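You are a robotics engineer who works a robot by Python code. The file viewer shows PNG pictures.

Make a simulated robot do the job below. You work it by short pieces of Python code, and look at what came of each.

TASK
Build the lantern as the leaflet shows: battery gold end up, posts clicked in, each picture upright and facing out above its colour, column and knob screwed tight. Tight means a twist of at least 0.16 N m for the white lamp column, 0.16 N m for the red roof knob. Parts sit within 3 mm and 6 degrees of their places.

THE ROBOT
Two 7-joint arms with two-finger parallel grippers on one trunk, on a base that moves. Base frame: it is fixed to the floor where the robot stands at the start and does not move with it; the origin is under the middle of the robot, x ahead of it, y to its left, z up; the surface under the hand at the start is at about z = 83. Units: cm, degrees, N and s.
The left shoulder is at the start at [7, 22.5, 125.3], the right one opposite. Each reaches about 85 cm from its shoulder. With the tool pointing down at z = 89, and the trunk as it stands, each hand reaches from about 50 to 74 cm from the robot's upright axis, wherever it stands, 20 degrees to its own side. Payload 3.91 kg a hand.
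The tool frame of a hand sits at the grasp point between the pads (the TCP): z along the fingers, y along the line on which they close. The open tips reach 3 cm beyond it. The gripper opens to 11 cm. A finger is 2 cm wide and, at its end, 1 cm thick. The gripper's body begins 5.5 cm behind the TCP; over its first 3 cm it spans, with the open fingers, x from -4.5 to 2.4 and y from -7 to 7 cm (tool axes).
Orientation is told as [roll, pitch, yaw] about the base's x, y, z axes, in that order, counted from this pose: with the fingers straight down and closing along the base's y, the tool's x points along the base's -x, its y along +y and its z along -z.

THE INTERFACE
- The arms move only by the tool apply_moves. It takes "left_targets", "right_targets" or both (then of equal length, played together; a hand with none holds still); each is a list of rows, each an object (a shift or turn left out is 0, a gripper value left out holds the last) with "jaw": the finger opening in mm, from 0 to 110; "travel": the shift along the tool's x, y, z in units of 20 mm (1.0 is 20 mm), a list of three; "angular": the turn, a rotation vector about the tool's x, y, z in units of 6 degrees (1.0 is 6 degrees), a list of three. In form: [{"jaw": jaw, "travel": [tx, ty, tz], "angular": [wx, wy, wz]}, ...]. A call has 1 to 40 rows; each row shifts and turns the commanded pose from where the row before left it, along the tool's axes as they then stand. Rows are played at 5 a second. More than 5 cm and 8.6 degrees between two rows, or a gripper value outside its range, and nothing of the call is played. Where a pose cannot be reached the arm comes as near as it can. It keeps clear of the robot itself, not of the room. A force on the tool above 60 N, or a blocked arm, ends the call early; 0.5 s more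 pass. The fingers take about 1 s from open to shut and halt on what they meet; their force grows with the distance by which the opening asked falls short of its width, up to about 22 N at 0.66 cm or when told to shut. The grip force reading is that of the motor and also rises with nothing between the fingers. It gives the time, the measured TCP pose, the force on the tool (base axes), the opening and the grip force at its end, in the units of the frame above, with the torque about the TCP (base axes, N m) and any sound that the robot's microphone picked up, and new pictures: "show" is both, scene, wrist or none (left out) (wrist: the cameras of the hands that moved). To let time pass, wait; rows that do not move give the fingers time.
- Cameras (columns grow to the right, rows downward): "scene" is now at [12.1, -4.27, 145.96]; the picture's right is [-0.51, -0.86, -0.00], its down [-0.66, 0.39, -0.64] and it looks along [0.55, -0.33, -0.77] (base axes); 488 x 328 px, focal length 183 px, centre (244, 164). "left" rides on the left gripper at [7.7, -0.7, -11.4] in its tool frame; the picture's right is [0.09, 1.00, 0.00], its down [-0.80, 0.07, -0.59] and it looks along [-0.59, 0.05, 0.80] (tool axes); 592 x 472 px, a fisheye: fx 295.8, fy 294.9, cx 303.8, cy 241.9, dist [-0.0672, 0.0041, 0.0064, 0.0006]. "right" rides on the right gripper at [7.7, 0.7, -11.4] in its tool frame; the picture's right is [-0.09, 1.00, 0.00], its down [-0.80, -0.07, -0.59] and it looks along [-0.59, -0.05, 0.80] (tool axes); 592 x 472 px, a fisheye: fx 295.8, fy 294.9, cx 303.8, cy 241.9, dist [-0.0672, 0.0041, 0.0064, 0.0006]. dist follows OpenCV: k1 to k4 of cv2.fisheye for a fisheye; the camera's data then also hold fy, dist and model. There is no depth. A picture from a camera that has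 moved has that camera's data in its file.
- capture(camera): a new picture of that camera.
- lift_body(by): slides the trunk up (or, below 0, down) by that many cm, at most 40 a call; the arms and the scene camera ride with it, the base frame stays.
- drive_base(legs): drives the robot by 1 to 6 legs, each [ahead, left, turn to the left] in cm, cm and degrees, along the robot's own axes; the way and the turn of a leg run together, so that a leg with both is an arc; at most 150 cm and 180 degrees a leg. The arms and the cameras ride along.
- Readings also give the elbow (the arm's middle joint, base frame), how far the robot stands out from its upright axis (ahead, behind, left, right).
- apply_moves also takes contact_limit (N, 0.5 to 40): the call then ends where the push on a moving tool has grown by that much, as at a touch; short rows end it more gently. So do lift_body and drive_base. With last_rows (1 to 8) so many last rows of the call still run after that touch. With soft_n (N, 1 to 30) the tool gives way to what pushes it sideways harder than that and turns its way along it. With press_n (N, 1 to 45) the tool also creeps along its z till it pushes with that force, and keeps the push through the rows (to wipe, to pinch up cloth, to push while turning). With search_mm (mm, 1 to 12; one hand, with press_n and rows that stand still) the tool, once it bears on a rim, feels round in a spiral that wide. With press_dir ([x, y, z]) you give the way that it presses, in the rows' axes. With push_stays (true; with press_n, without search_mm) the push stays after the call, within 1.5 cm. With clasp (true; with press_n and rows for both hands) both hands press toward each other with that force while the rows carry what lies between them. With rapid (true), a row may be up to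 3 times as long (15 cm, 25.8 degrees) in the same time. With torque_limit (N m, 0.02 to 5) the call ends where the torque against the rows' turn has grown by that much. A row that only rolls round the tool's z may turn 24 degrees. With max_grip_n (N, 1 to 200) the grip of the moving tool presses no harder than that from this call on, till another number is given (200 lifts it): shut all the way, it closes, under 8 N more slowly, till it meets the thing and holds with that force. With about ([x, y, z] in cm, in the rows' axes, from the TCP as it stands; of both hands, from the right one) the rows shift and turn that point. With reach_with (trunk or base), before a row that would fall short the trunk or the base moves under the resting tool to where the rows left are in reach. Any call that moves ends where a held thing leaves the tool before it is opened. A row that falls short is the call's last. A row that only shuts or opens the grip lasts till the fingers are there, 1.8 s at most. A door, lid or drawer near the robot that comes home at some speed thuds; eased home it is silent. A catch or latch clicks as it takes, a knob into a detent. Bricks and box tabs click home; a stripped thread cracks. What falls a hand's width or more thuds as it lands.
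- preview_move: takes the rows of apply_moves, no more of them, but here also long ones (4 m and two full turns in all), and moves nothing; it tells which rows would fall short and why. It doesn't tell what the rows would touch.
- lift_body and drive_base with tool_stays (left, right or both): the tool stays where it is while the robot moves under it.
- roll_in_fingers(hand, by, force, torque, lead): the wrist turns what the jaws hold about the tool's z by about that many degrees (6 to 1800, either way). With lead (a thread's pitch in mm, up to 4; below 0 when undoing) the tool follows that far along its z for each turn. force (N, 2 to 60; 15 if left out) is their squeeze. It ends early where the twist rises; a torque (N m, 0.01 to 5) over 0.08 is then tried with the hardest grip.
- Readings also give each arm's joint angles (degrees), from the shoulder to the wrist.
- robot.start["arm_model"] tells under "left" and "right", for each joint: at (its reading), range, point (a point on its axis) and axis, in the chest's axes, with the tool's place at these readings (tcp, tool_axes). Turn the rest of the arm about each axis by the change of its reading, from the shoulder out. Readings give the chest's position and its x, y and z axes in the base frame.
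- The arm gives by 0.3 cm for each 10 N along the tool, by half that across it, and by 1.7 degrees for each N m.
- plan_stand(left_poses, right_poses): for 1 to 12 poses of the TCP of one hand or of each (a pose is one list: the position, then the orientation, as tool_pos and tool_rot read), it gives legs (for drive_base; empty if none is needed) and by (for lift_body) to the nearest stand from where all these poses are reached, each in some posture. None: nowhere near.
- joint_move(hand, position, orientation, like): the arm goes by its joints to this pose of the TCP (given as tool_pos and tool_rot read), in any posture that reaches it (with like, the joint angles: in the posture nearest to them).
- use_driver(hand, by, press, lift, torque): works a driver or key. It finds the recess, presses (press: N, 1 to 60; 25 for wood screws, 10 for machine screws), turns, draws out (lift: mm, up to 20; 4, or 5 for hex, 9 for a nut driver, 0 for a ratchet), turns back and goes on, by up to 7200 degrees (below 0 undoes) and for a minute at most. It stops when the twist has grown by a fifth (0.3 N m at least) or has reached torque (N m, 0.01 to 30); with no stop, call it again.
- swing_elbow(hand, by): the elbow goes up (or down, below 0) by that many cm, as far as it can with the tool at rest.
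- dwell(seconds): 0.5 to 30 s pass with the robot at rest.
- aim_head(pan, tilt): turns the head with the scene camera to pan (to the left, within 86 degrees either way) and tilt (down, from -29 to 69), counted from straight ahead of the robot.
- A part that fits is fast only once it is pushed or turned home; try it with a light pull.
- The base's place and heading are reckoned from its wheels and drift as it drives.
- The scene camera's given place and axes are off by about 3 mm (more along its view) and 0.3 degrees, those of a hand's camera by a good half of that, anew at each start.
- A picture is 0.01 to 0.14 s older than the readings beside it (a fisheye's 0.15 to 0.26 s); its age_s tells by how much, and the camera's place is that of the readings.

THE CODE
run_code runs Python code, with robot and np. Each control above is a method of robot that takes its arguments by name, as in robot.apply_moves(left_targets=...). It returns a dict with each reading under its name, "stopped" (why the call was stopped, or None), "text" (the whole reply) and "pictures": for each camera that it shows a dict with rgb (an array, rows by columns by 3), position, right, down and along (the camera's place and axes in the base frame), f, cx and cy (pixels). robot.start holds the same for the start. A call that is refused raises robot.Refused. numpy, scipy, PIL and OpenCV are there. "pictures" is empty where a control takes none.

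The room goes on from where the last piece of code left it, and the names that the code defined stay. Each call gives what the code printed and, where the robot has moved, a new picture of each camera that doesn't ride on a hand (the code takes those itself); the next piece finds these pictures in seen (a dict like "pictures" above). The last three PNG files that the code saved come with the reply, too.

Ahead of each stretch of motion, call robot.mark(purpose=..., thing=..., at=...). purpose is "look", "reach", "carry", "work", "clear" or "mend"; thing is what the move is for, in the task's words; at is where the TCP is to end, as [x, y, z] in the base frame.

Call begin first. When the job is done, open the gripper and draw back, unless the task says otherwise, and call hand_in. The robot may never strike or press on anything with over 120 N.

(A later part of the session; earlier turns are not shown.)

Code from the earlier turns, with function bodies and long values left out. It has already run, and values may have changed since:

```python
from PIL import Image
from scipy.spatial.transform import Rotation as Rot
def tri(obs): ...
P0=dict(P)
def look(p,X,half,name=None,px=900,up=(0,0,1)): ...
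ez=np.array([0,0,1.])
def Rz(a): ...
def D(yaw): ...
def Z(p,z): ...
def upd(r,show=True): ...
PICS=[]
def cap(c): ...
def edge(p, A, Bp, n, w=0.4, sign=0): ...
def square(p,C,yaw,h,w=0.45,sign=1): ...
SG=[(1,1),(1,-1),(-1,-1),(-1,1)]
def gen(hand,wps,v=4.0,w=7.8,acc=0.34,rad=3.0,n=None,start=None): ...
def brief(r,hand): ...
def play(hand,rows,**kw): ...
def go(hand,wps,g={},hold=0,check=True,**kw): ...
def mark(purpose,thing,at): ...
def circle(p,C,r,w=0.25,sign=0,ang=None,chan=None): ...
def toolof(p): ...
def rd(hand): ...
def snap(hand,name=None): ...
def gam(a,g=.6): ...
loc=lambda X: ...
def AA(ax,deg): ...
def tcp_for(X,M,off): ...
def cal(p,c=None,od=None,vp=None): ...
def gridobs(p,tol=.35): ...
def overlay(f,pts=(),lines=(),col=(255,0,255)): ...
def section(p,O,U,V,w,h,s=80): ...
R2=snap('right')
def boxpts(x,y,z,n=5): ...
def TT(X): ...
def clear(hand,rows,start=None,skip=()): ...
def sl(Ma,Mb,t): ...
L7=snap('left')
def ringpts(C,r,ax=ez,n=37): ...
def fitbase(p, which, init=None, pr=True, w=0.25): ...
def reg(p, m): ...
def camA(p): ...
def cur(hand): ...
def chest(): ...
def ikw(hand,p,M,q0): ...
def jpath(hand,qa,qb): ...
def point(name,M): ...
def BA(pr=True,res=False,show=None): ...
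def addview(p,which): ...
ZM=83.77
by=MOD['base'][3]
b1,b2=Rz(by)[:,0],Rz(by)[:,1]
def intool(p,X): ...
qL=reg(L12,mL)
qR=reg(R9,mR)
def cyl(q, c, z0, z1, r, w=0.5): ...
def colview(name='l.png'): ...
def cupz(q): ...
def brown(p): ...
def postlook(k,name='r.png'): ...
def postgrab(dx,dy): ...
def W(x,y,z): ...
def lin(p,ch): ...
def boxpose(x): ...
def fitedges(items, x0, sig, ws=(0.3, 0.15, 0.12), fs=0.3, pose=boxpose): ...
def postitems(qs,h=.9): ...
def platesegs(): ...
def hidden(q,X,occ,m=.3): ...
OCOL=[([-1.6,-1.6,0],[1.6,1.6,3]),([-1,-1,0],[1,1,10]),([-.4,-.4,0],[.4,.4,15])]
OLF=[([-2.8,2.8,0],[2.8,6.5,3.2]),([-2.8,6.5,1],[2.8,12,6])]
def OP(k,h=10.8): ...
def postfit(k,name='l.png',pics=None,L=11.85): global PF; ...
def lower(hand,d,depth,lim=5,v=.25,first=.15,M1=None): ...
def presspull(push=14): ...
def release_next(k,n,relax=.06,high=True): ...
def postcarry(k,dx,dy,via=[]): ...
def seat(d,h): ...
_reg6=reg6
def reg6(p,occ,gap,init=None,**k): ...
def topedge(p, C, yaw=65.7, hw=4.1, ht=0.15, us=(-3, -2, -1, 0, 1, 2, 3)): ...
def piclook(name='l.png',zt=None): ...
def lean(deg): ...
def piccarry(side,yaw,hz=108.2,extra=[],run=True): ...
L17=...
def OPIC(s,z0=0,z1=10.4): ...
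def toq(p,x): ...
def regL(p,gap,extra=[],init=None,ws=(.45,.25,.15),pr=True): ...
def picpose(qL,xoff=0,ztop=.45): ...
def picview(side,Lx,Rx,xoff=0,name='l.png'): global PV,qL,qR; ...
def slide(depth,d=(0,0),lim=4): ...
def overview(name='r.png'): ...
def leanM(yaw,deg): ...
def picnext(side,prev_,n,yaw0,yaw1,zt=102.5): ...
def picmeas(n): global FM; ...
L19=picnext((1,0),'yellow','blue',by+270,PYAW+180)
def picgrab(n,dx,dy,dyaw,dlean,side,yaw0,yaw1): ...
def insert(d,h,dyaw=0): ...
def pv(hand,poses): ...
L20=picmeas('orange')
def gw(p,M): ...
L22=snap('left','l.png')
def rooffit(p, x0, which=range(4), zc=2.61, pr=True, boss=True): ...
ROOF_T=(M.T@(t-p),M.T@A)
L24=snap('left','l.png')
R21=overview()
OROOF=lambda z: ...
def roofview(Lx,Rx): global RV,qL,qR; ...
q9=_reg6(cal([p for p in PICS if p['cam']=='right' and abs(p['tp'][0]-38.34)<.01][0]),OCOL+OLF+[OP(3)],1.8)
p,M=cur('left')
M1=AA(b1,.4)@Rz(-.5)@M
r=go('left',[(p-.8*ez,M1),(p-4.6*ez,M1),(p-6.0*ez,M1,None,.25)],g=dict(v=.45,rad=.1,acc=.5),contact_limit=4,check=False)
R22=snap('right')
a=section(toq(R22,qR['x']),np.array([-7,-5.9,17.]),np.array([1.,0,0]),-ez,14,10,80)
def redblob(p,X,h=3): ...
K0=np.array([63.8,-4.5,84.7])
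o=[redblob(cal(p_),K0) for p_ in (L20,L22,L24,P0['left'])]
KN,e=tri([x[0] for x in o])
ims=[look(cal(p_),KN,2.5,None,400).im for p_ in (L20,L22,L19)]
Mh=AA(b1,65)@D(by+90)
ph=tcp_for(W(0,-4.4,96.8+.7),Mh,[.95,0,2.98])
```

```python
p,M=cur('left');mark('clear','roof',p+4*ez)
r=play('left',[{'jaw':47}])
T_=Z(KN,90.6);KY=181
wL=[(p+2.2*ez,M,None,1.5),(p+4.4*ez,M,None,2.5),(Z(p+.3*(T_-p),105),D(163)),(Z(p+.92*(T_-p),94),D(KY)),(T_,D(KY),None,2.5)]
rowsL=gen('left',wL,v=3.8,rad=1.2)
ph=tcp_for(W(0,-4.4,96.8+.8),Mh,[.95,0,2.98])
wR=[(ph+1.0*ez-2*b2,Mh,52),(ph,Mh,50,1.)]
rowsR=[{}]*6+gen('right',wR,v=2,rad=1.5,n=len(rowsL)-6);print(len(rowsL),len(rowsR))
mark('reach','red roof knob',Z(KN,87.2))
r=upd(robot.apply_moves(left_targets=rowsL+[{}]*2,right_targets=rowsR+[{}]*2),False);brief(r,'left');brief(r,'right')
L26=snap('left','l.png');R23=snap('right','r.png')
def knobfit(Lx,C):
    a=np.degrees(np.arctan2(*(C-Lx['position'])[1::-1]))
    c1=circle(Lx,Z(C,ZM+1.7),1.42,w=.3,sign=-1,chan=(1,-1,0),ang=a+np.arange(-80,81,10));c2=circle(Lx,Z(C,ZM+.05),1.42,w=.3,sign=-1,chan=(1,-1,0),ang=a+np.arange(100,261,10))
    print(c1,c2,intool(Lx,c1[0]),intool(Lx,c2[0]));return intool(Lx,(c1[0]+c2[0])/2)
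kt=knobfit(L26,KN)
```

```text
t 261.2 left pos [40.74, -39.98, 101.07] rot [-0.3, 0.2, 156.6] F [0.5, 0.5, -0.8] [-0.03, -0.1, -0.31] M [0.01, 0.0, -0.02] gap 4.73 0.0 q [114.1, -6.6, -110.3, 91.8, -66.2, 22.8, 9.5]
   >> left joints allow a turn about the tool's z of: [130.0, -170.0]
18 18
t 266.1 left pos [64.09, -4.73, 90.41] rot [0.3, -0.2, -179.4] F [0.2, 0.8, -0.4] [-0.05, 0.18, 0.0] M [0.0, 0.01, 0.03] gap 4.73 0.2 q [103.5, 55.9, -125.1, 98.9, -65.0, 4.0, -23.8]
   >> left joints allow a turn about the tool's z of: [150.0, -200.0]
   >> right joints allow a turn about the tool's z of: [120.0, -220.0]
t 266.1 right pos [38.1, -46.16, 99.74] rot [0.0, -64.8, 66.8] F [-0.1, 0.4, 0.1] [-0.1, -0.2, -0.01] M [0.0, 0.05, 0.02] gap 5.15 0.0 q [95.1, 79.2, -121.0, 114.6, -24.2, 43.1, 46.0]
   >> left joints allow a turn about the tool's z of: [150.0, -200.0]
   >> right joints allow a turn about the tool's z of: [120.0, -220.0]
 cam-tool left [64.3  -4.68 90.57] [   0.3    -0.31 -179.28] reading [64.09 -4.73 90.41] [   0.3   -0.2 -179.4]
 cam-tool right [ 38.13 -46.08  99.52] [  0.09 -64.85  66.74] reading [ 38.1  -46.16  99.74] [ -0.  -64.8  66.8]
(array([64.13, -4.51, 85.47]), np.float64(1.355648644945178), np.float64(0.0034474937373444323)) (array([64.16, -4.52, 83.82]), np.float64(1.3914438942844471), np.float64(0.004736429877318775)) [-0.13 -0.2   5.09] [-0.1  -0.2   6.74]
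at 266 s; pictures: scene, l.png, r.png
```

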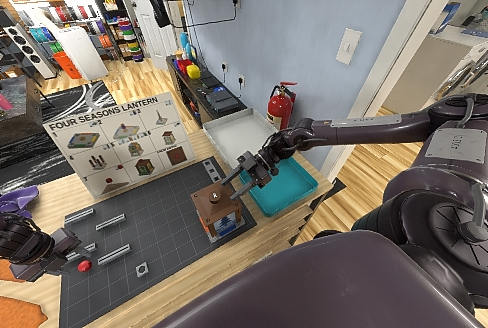

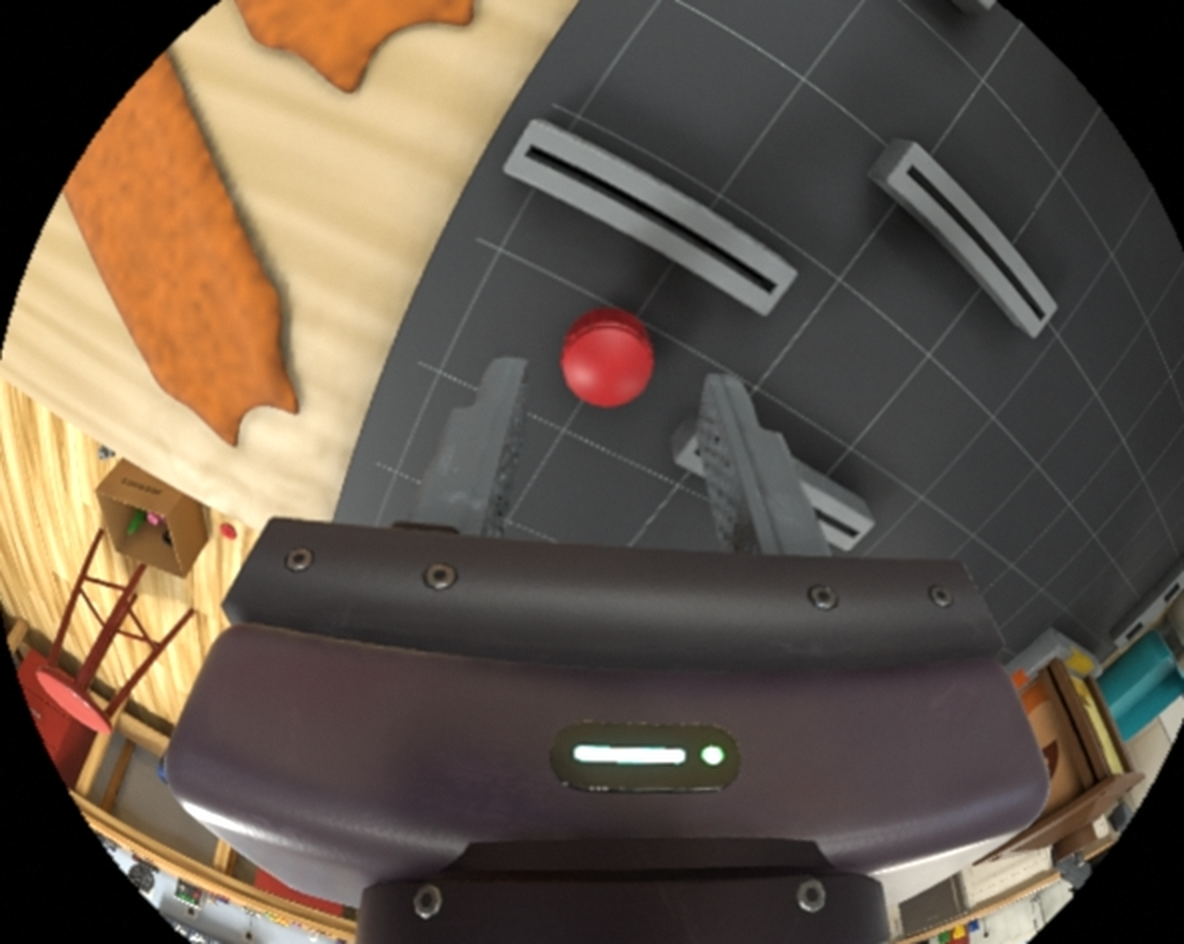

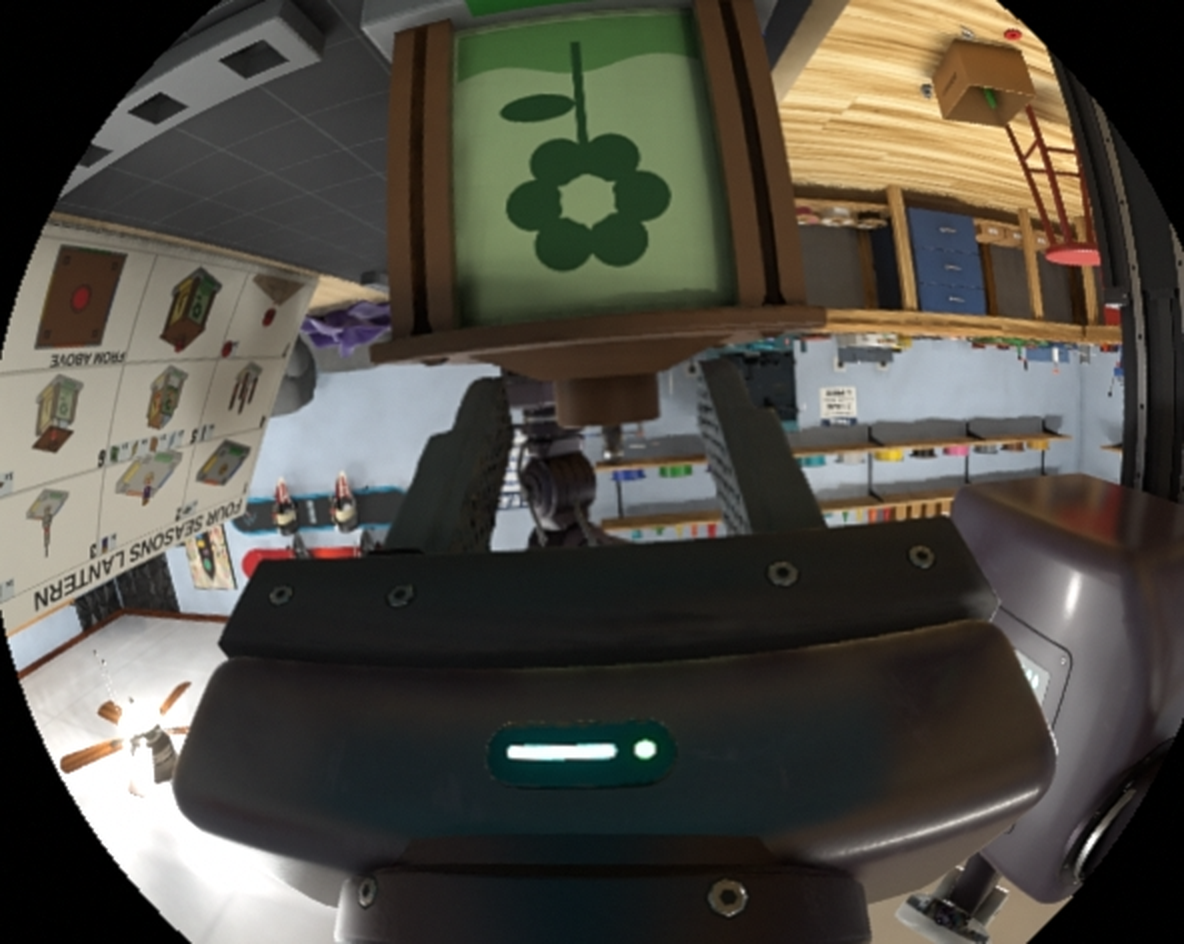

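```python
p,M=cur('left');pg=p+M@[kt[0],kt[1],5.9]+(5.9-3.35)*ez
r=go('left',[(pg+2*ez,D(KY)),(pg,D(KY))],g=dict(v=.6,rad=.4),contact_limit=4);assert not r['stopped']
r=play('left',[{'jaw':0},{}],max_grip_n=18);assert 2.4<r['left_finger_gap']<3.1
L27=snap('left');kt=knobfit(L27,KN)
p,M=cur('left');B=np.array([40.68,-40.03,0]);T_=W(0,0,104.7)
mark('carry','red roof knob',W(0,0,103.3))
wps=[(p+3*ez,M,None,1.8),(Z(p+.2*(T_-p),100),D(175)),(Z(p+.6*(T_-p),106.5),D(165)),(Z(T_,106.3),D(by+180)),(T_,D(by+180),None,1.)]
r=go('left',wps,g=dict(v=3.8,rad=2.5))
pr_,Mr=cur('right');mark('work','roof',pr_-.8*ez)
r=play('right',[{}]*7,press_n=11,press_dir=[float(v) for v in Mr.T@-ez],push_stays=True)
L28=snap('left','l.png');R24=snap('right','r.png')
```

```text
t 268.1 left pos [63.94, -4.47, 87.12] rot [-0.1, 0.1, -179.0] F [0.5, 0.5, 0.2]  M [0.0, 0.0, 0.0] gap 4.73 0.3 q [99.0, 54.6, -125.8, 96.8, -61.0, 1.6, -24.0]
   >> left joints allow a turn about the tool's z of: [150.0, -200.0]
t 269.6 left pos [64.05, -4.5, 87.1] rot [-0.2, 0.0, -179.0] F [0.5, -0.5, 1.7] [-0.35, 0.17, 0.71] M [-0.02, -0.01, 0.01] gap 2.66 15.9 q [99.0, 54.5, -125.8, 96.6, -61.2, 1.8, -24.1]
   >> left joints allow a turn about the tool's z of: [150.0, -200.0]
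 cam-tool left [64.02 -4.47 87.18] [  -0.23   -0.11 -178.93] reading [64.05 -4.5  87.1 ] [  -0.2    0.  -179. ]
(array([64.03, -4.45, 85.47]), np.float64(1.3151188131066054), np.float64(0.0032067230211071138)) (array([64.1 , -4.44, 83.82]), np.float64(1.3787995043502062), np.float64(0.006359109883243214)) [ 0.02 -0.01  1.71] [ 0.09 -0.01  3.36]
t 274.3 left pos [40.55, -40.04, 104.63] rot [0.1, 0.0, 157.2] F [-0.7, -0.5, 0.1]  M [-0.02, 0.02, -0.01] gap 2.66 16.2 q [117.8, -5.4, -107.5, 92.5, -68.2, 26.5, 9.9]
   >> left joints allow a turn about the tool's z of: [140.0, -170.0]
t 275.9 right pos [38.23, -46.35, 98.92] rot [-0.3, -65.6, 67.4] F [0.4, 1.5, 11.6] [-0.2, 0.34, 6.98] M [0.29, 0.03, -0.01] gap 5.15 0.5 q [93.6, 78.1, -121.1, 113.3, -22.4, 43.6, 45.7]
   >> right joints allow a turn about the tool's z of: [130.0, -220.0]
 cam-tool left [ 40.55 -40.07 104.76] [  0.09   0.06 157.27] reading [ 40.51 -40.02 104.62] [  0.1   0.  157.2]
 cam-tool right [ 38.2  -46.15  98.98] [ -0.46 -65.66  67.38] reading [ 38.23 -46.35  98.92] [ -0.3 -65.6  67.4]
at 276 s; pictures: scene, l.png, r.png
```

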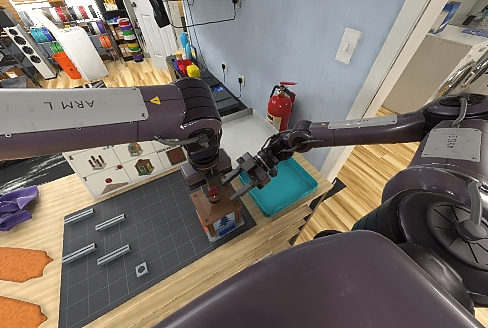

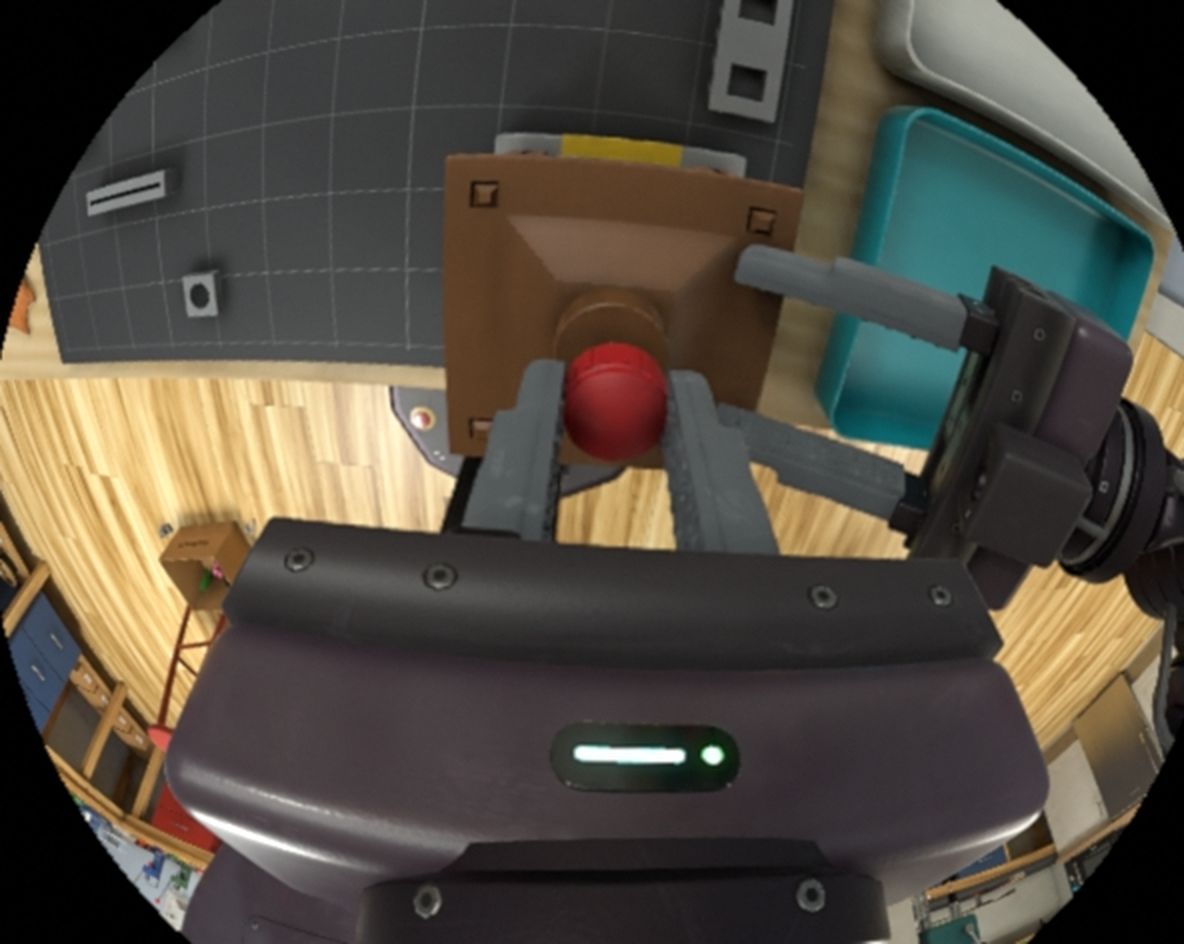

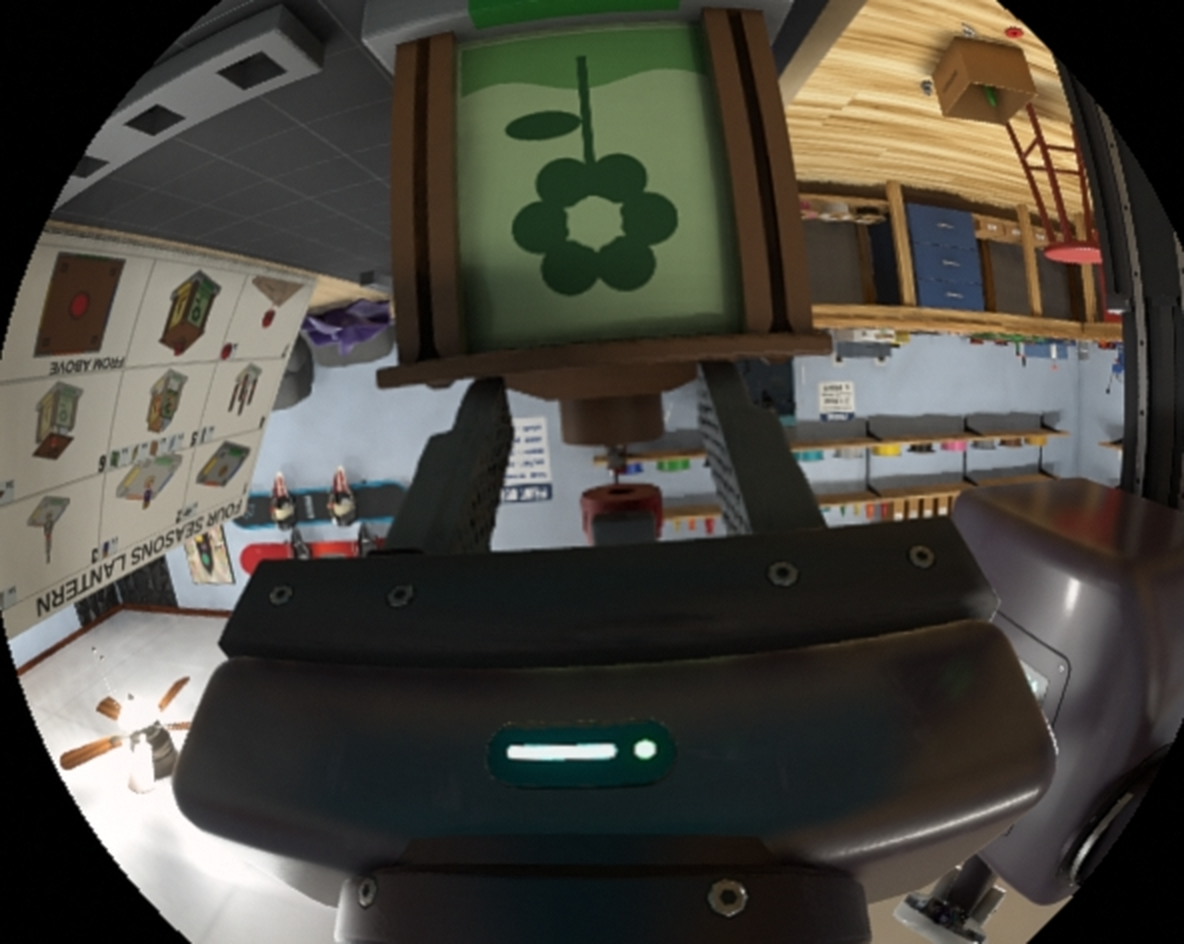

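```python
def knobview(Lx,Rx):
    a=section(Rx,W(-3,0,103),b1,-ez,6,6,120)
    p,M=toolof(Lx);zr=(p[2]-96.75)
    b=section(Lx,p+M@[7,-7,zr],M[:,1],-M[:,0],14,12,60)
    Image.fromarray(np.hstack([gam(a.im,.8),b.im])).save('l.png');return a,b
a,b=knobview(L28,R24)
p,M=toolof(L28);C=Z(p,96.75);o={}
for nm,n,us in(('+b2',b2,(-4,-1,2,4.5)),('-b2',-b2,(-1,1,4.8)),('+b1',b1,(-5.2,-3.5,3.5,5.2))):
    t=b1 if nm[2]=='2' else b2
    print(nm,[round(edge(L28,C+5.9*n+(u-.4)*t,C+5.9*n+(u+.4)*t,n,.5,0)[0],2) for u in us])
print('-b1',[round(edge(L28,C-5.9*b1+(u-.2)*b2,C-5.9*b1+(u+.2)*b2,-b1,.5,0)[0],2) for u in (5.4,1.6,-1.8)])
```

```text
+b2 [np.float64(0.19), np.float64(0.19), np.float64(0.19), np.float64(0.18)]
-b2 [np.float64(-0.05), np.float64(-0.03), np.float64(-0.01)]
+b1 [np.float64(0.3), np.float64(0.22), np.float64(0.4), np.float64(0.31)]
-b1 [np.float64(0.06), np.float64(-0.04), np.float64(-0.08)]
at 276 s; pictures: l.png
```

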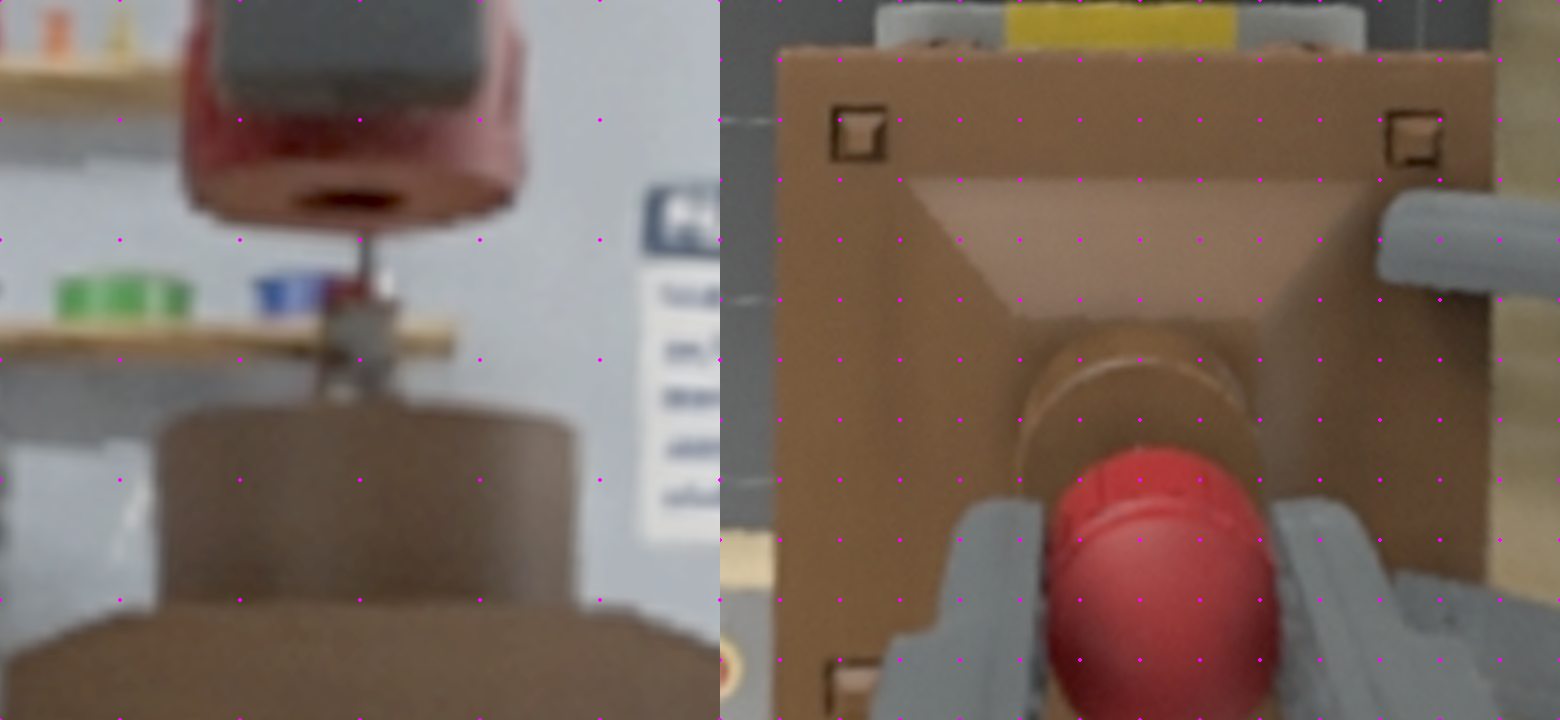

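```python
mark('carry','red roof knob',W(0,0,103.2))
r=lower('left',(.08,.08),1.9,lim=3,v=.22)
L29=snap('left');R25=snap('right');a,b=knobview(L29,R25)
```

```text
t 277.9 left pos [40.78, -39.95, 103.89] rot [0.2, 0.0, 157.2] F [-1.0, 0.2, 0.0]  M [-0.01, 0.02, 0.0] gap 2.66 16.7 q [116.9, -5.5, -108.3, 92.1, -67.7, 25.8, 9.6]
   >> left joints allow a turn about the tool's z of: [140.0, -170.0]
   >> stopped in row 8 (left hand): the force on the tool changed by as much as was asked; the commanded pose now lies on the row's line, as far along as the tool got
 sank 0.8016335505868994
 cam-tool left [ 40.75 -40.03 104.03] [  0.15   0.06 157.23] reading [ 40.78 -39.95 103.89] [  0.2   0.  157.2]
 cam-tool right [ 38.2  -46.15  98.98] [ -0.45 -65.66  67.38] reading [ 38.21 -46.25  98.95] [ -0.38 -65.63  67.39]
at 278 s; pictures: scene, l.png
```

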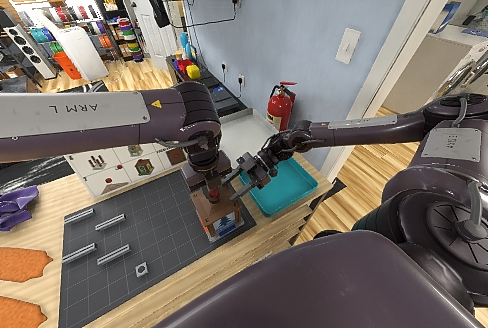

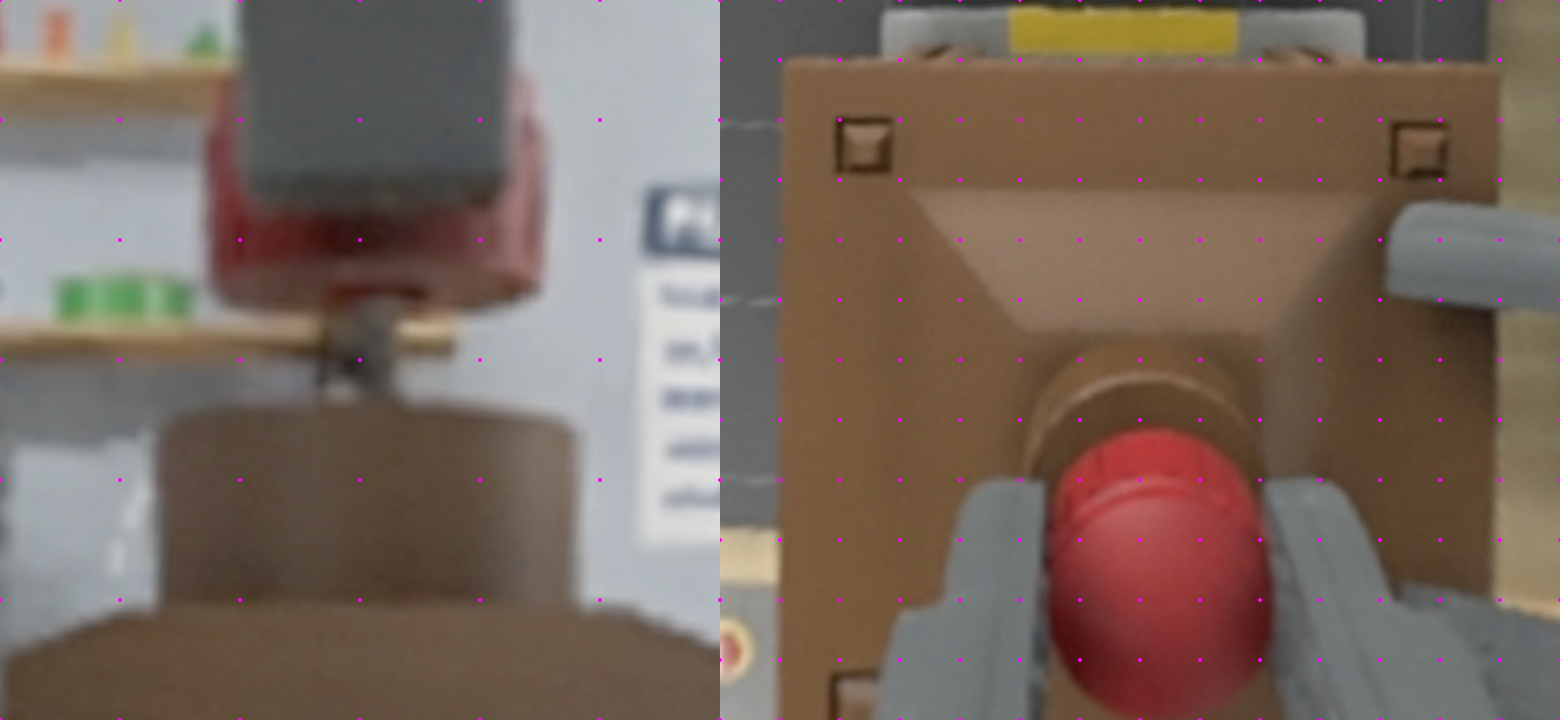

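```python
r=lower('left',(-.13,-.03),1.1,lim=3,v=.18,first=0.0)
L30=snap('left');R26=snap('right');a,b=knobview(L30,R26)
```

```text
t 280.0 left pos [40.65, -39.9, 103.18] rot [0.1, -0.1, 157.2] F [-1.4, -0.7, -0.5]  M [0.01, 0.05, 0.0] gap 2.66 17.1 q [116.1, -5.8, -108.7, 92.2, -67.3, 24.9, 9.9]
   >> left joints allow a turn about the tool's z of: [140.0, -170.0]
   >> stopped in row 8 (left hand): the force on the tool changed by as much as was asked; the commanded pose now lies on the row's line, as far along as the tool got
 sank 0.7818477731806013
 cam-tool left [ 40.72 -39.98 103.15] [  0.13   0.11 157.19] reading [ 40.65 -39.9  103.18] [  0.1  -0.1 157.2]
 cam-tool right [ 38.19 -46.17  98.98] [ -0.46 -65.66  67.36] reading [ 38.23 -46.36  98.92] [ -0.3 -65.6  67.4]
at 280 s; pictures: scene, l.png
```

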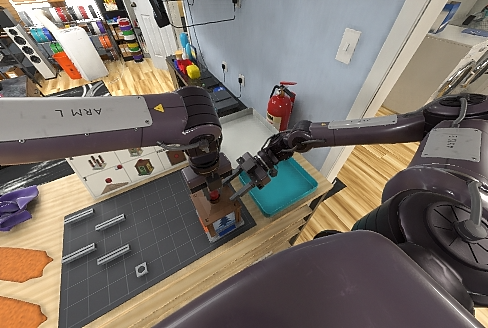

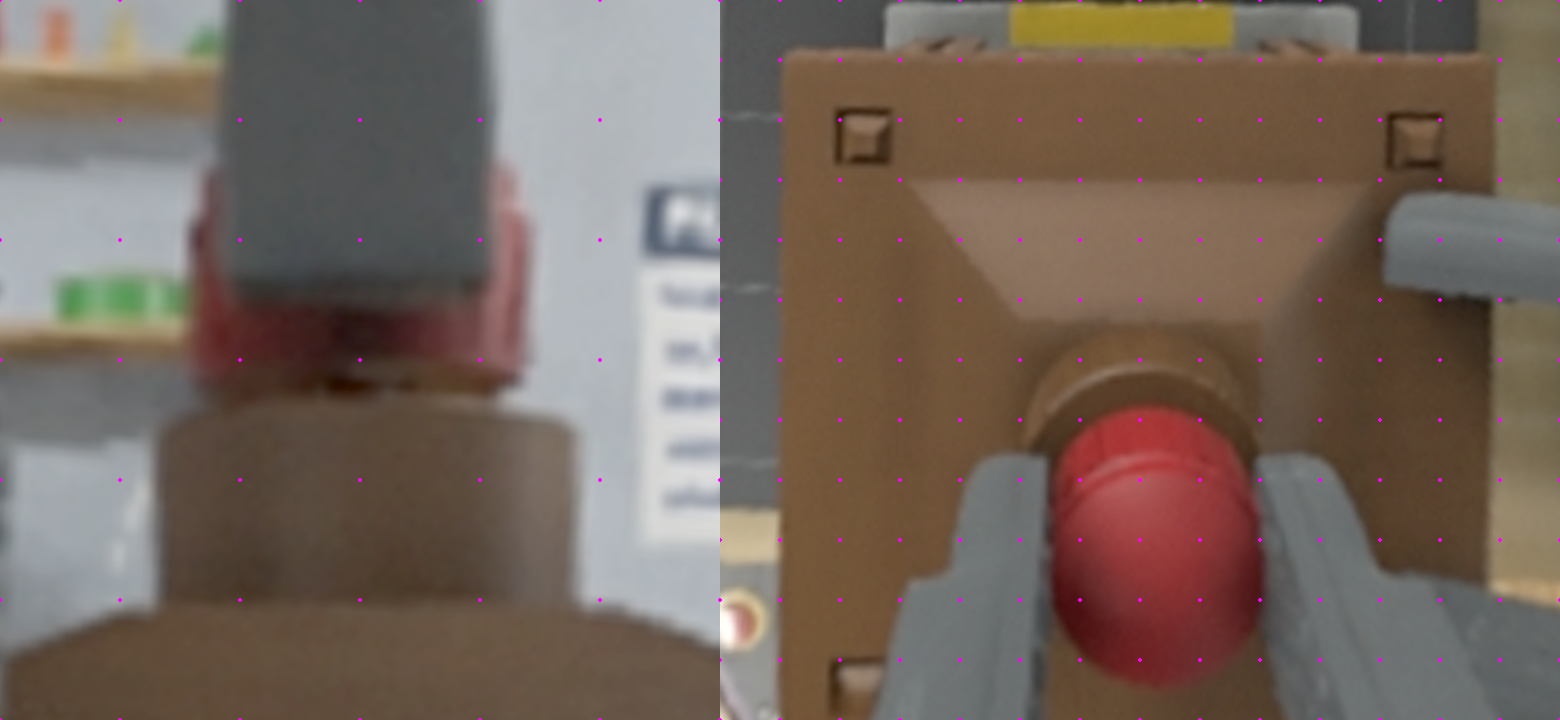

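```python
p,M=cur('left');mark('work','red roof knob',p-.4*ez)
r=play('left',[{'angular':[0,0,a]} for a in (1.5,3,4,4,3.5,2.5,1)],press_n=3,torque_limit=.15)
if not r['stopped']:
    r=upd(robot.roll_in_fingers(hand='left',by=900,force=15,torque=.24,lead=2.0),False);brief(r,'left');brief(r,'right')
L31=snap('left');R27=snap('right');a,b=knobview(L31,R27)
```

```text
t 281.9 left pos [40.76, -40.01, 103.1] rot [0.0, 0.0, 39.8] F [3.0, -1.3, 2.2]  M [-0.01, -0.03, 0.01] gap 2.63 16.2 q [131.0, -11.5, -122.9, 96.2, -43.8, 35.5, -95.4]
   >> left joints allow a turn about the tool's z of: [30.0, -280.0]
t 321.7 left pos [40.63, -40.09, 102.89] rot [0.7, 0.3, 39.6] F [-0.2, -0.5, 0.1] [0.32, 0.2, 0.95] M [0.02, 0.0, -0.04] gap 4.14 0.0 q [115.3, -6.1, -109.0, 91.2, -67.4, 25.3, -108.4]
   >> fingers rolled: 900.0
   >> strokes: 6
t 321.7 right pos [38.18, -46.36, 98.92] rot [-0.3, -65.6, 67.3] F [0.1, 0.6, 11.4] [0.04, 0.14, 10.89] M [0.26, 0.01, -0.02] gap 5.15 0.1 q [93.5, 78.1, -121.2, 113.3, -22.3, 43.5, 45.6]
   >> fingers rolled: 900.0
   >> strokes: 6
 cam-tool left [ 40.72 -40.05 102.91] [ 0.58  0.23 39.58] reading [ 40.63 -40.09 102.89] [ 0.7  0.3 39.6]
 cam-tool right [ 38.12 -46.2   98.88] [ -0.15 -65.66  67.11] reading [ 38.18 -46.36  98.92] [ -0.3 -65.6  67.3]
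at 322 s; pictures: scene, l.png
```

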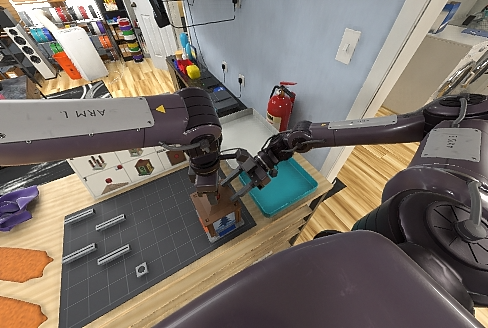

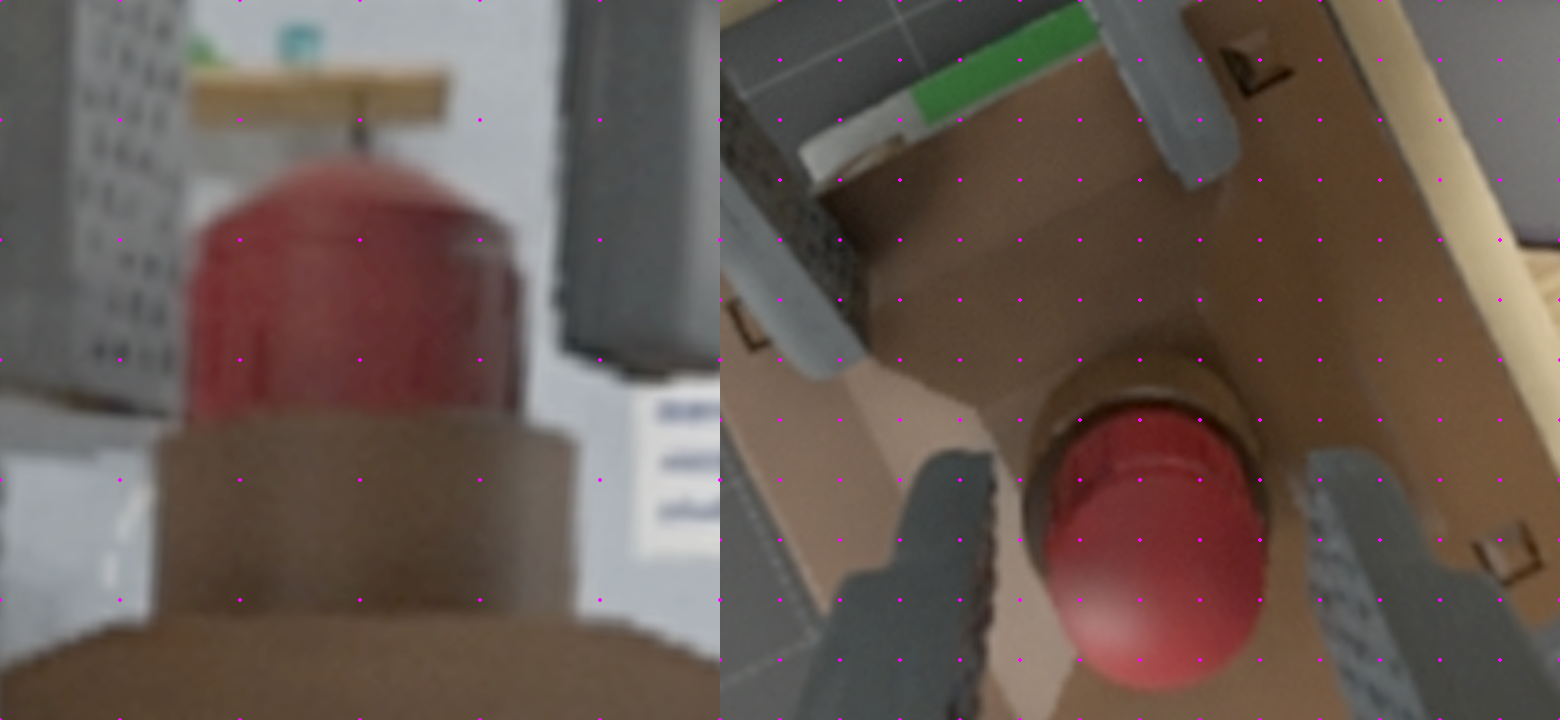

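```python
r=upd(robot.roll_in_fingers(hand='left',by=900,force=15,torque=.24,lead=1.0),False);brief(r,'left');brief(r,'right')
L32=snap('left');R28=snap('right');a,b=knobview(L32,R28)
```

```text
t 337.3 left pos [40.73, -40.14, 102.87] rot [0.0, -0.6, 135.9] F [0.0, -0.3, -0.2] [0.78, 0.31, -0.77] M [-0.01, 0.0, 0.02] gap 4.12 0.2 q [103.0, -4.2, -96.7, 87.3, -82.9, 13.8, -18.6]
   >> fingers rolled: 64.0
   >> strokes: 3
   >> stopped: the twist at the wrist rose to the torque asked for
t 337.3 right pos [38.18, -46.35, 98.92] rot [-0.3, -65.6, 67.3] F [-0.3, -0.2, 11.4] [0.2, -0.32, 10.87] M [0.3, 0.03, -0.03] gap 5.15 0.2 q [93.5, 78.1, -121.2, 113.3, -22.3, 43.5, 45.6]
   >> fingers rolled: 64.0
   >> strokes: 3
   >> stopped: the twist at the wrist rose to the torque asked for
 cam-tool left [ 40.67 -40.2  102.86] [  0.16  -0.7  135.87] reading [ 40.73 -40.14 102.87] [  0.   -0.6 135.9]
 cam-tool right [ 38.12 -46.21  98.87] [ -0.15 -65.65  67.1 ] reading [ 38.18 -46.35  98.92] [ -0.3 -65.6  67.3]
at 337 s; pictures: scene, l.png
```

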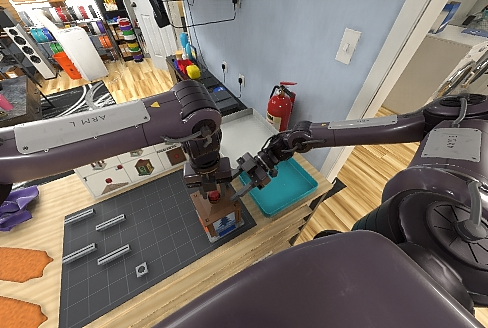

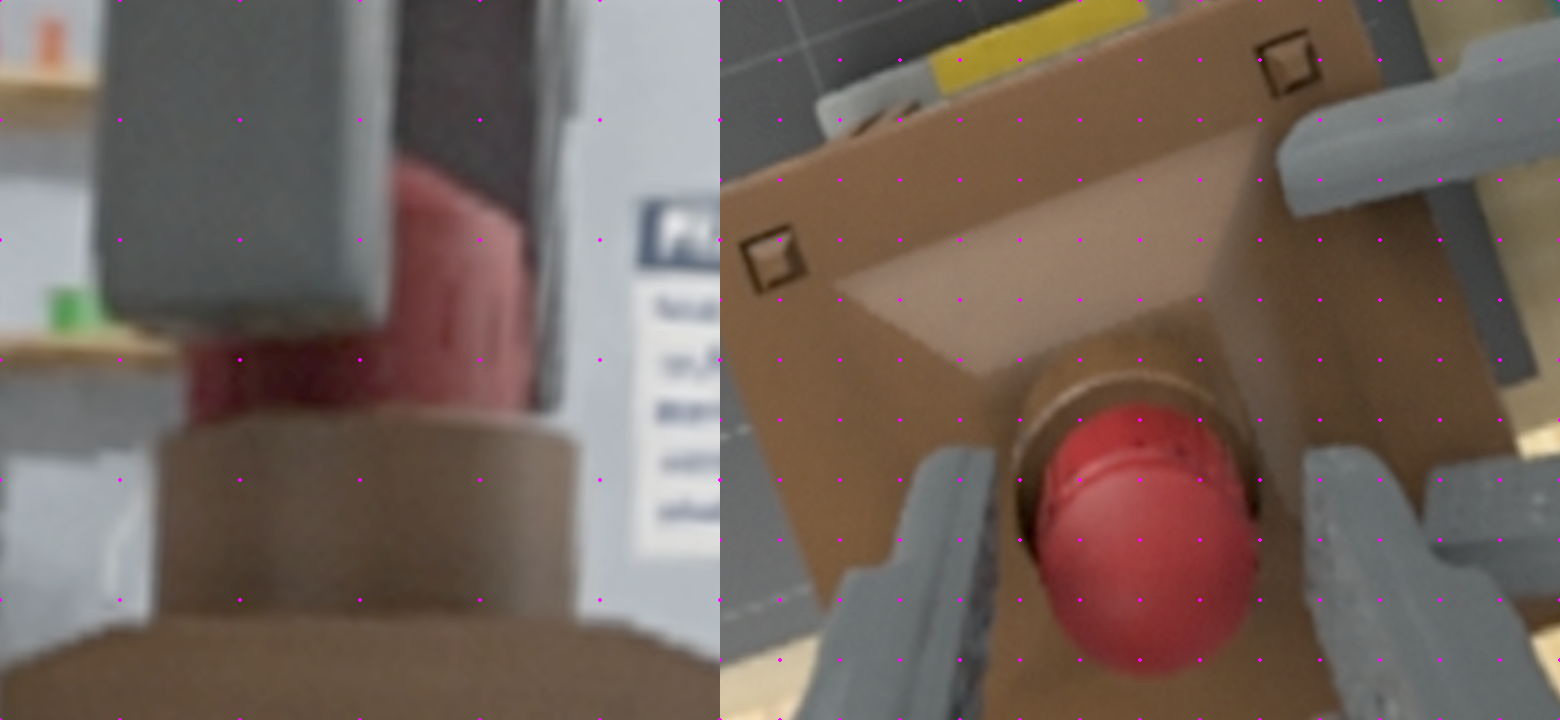

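```python
p,M=cur('left');pr_,Mr=cur('right')
wL=[(p+3.5*ez,M,55,1.5),(W(5,10,113),D(190),100)]
wR=[(pr_+1.5*ez,Mr,None,.6),(pr_+4*ez-11*b2,AA(b1,50)@D(by+90),100)]
rowsL=gen('left',wL,v=3,rad=1.2);rowsR=gen('right',wR,v=3,rad=.6,n=len(rowsL));print(len(rowsL),len(rowsR))
if len(rowsR)>len(rowsL): rowsL=gen('left',wL,v=3,rad=1.2,n=len(rowsR))
t=robot.preview_move(left_targets=rowsL,right_targets=rowsR)['text'];print(t);assert 'every' in t
mark('clear','lantern',W(5,10,113))
r=upd(robot.apply_moves(left_targets=rowsL+[{}]*2,right_targets=rowsR+[{}]*2),False);brief(r,'left');brief(r,'right')
L33=snap('left');R29=snap('right');S3=cap('scene')
look(L33,W(0,0,93),11,'l.png',900)
Image.fromarray(gam(look(R29,W(0,0,93),11,None,900).im,.8)).save('r.png')
look(S3,[58,-28,88],36,'s.png',1100)
qR=regL(R29,10,[OROOF(10.9)])
a=section(qR,np.array([-3,0,17.]),np.array([1.,0,0]),-ez,6,6,80)
print('roof underside',[round(10.4+edge(qR,np.array([u-.5,-5.9,10.4]),np.array([u+.5,-5.9,10.4]),ez,.3,-1)[0],2) for u in(-2.5,0,2.5)])
```

```text
12 12
every row is in reach
t 340.9 left pos [49.31, -32.72, 112.97] rot [0.0, -0.1, -170.0] F [0.4, -0.8, -0.1] [-0.16, 0.1, -0.06] M [0.02, -0.01, -0.02] gap 10.07 0.0 q [130.4, 10.3, -112.8, 97.4, -70.0, 37.3, 29.6]
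   >> left joints allow a turn about the tool's z of: [230.0, -140.0]
   >> right joints allow a turn about the tool's z of: [140.0, -200.0]
t 340.9 right pos [33.83, -56.36, 102.6] rot [0.0, -49.5, 66.6] F [0.9, 0.3, 0.6] [0.0, -0.07, -0.09] M [-0.03, -0.01, 0.0] gap 9.96 0.1 q [108.3, 86.9, -116.3, 109.6, -59.4, 43.2, 30.4]
   >> left joints allow a turn about the tool's z of: [230.0, -140.0]
   >> right joints allow a turn about the tool's z of: [140.0, -200.0]
 cam-tool left [ 49.27 -32.68 113.04] [  -0.01   -0.16 -169.97] reading [ 49.31 -32.72 112.97] [   0.    -0.1 -170. ]
 cam-tool right [ 33.87 -56.33 102.55] [  0.13 -49.62  66.46] reading [ 33.83 -56.36 102.6 ] [  0.  -49.5  66.6]
 reg right [ 40.69 -40.12  85.91  -0.03  -0.03 -23.14] 15 med res 0.1 bad 0 ptop []
roof underside [np.float64(10.32), np.float64(10.36), np.float64(10.24)]
at 341 s; pictures: scene, l.png, r.png, s.png
```

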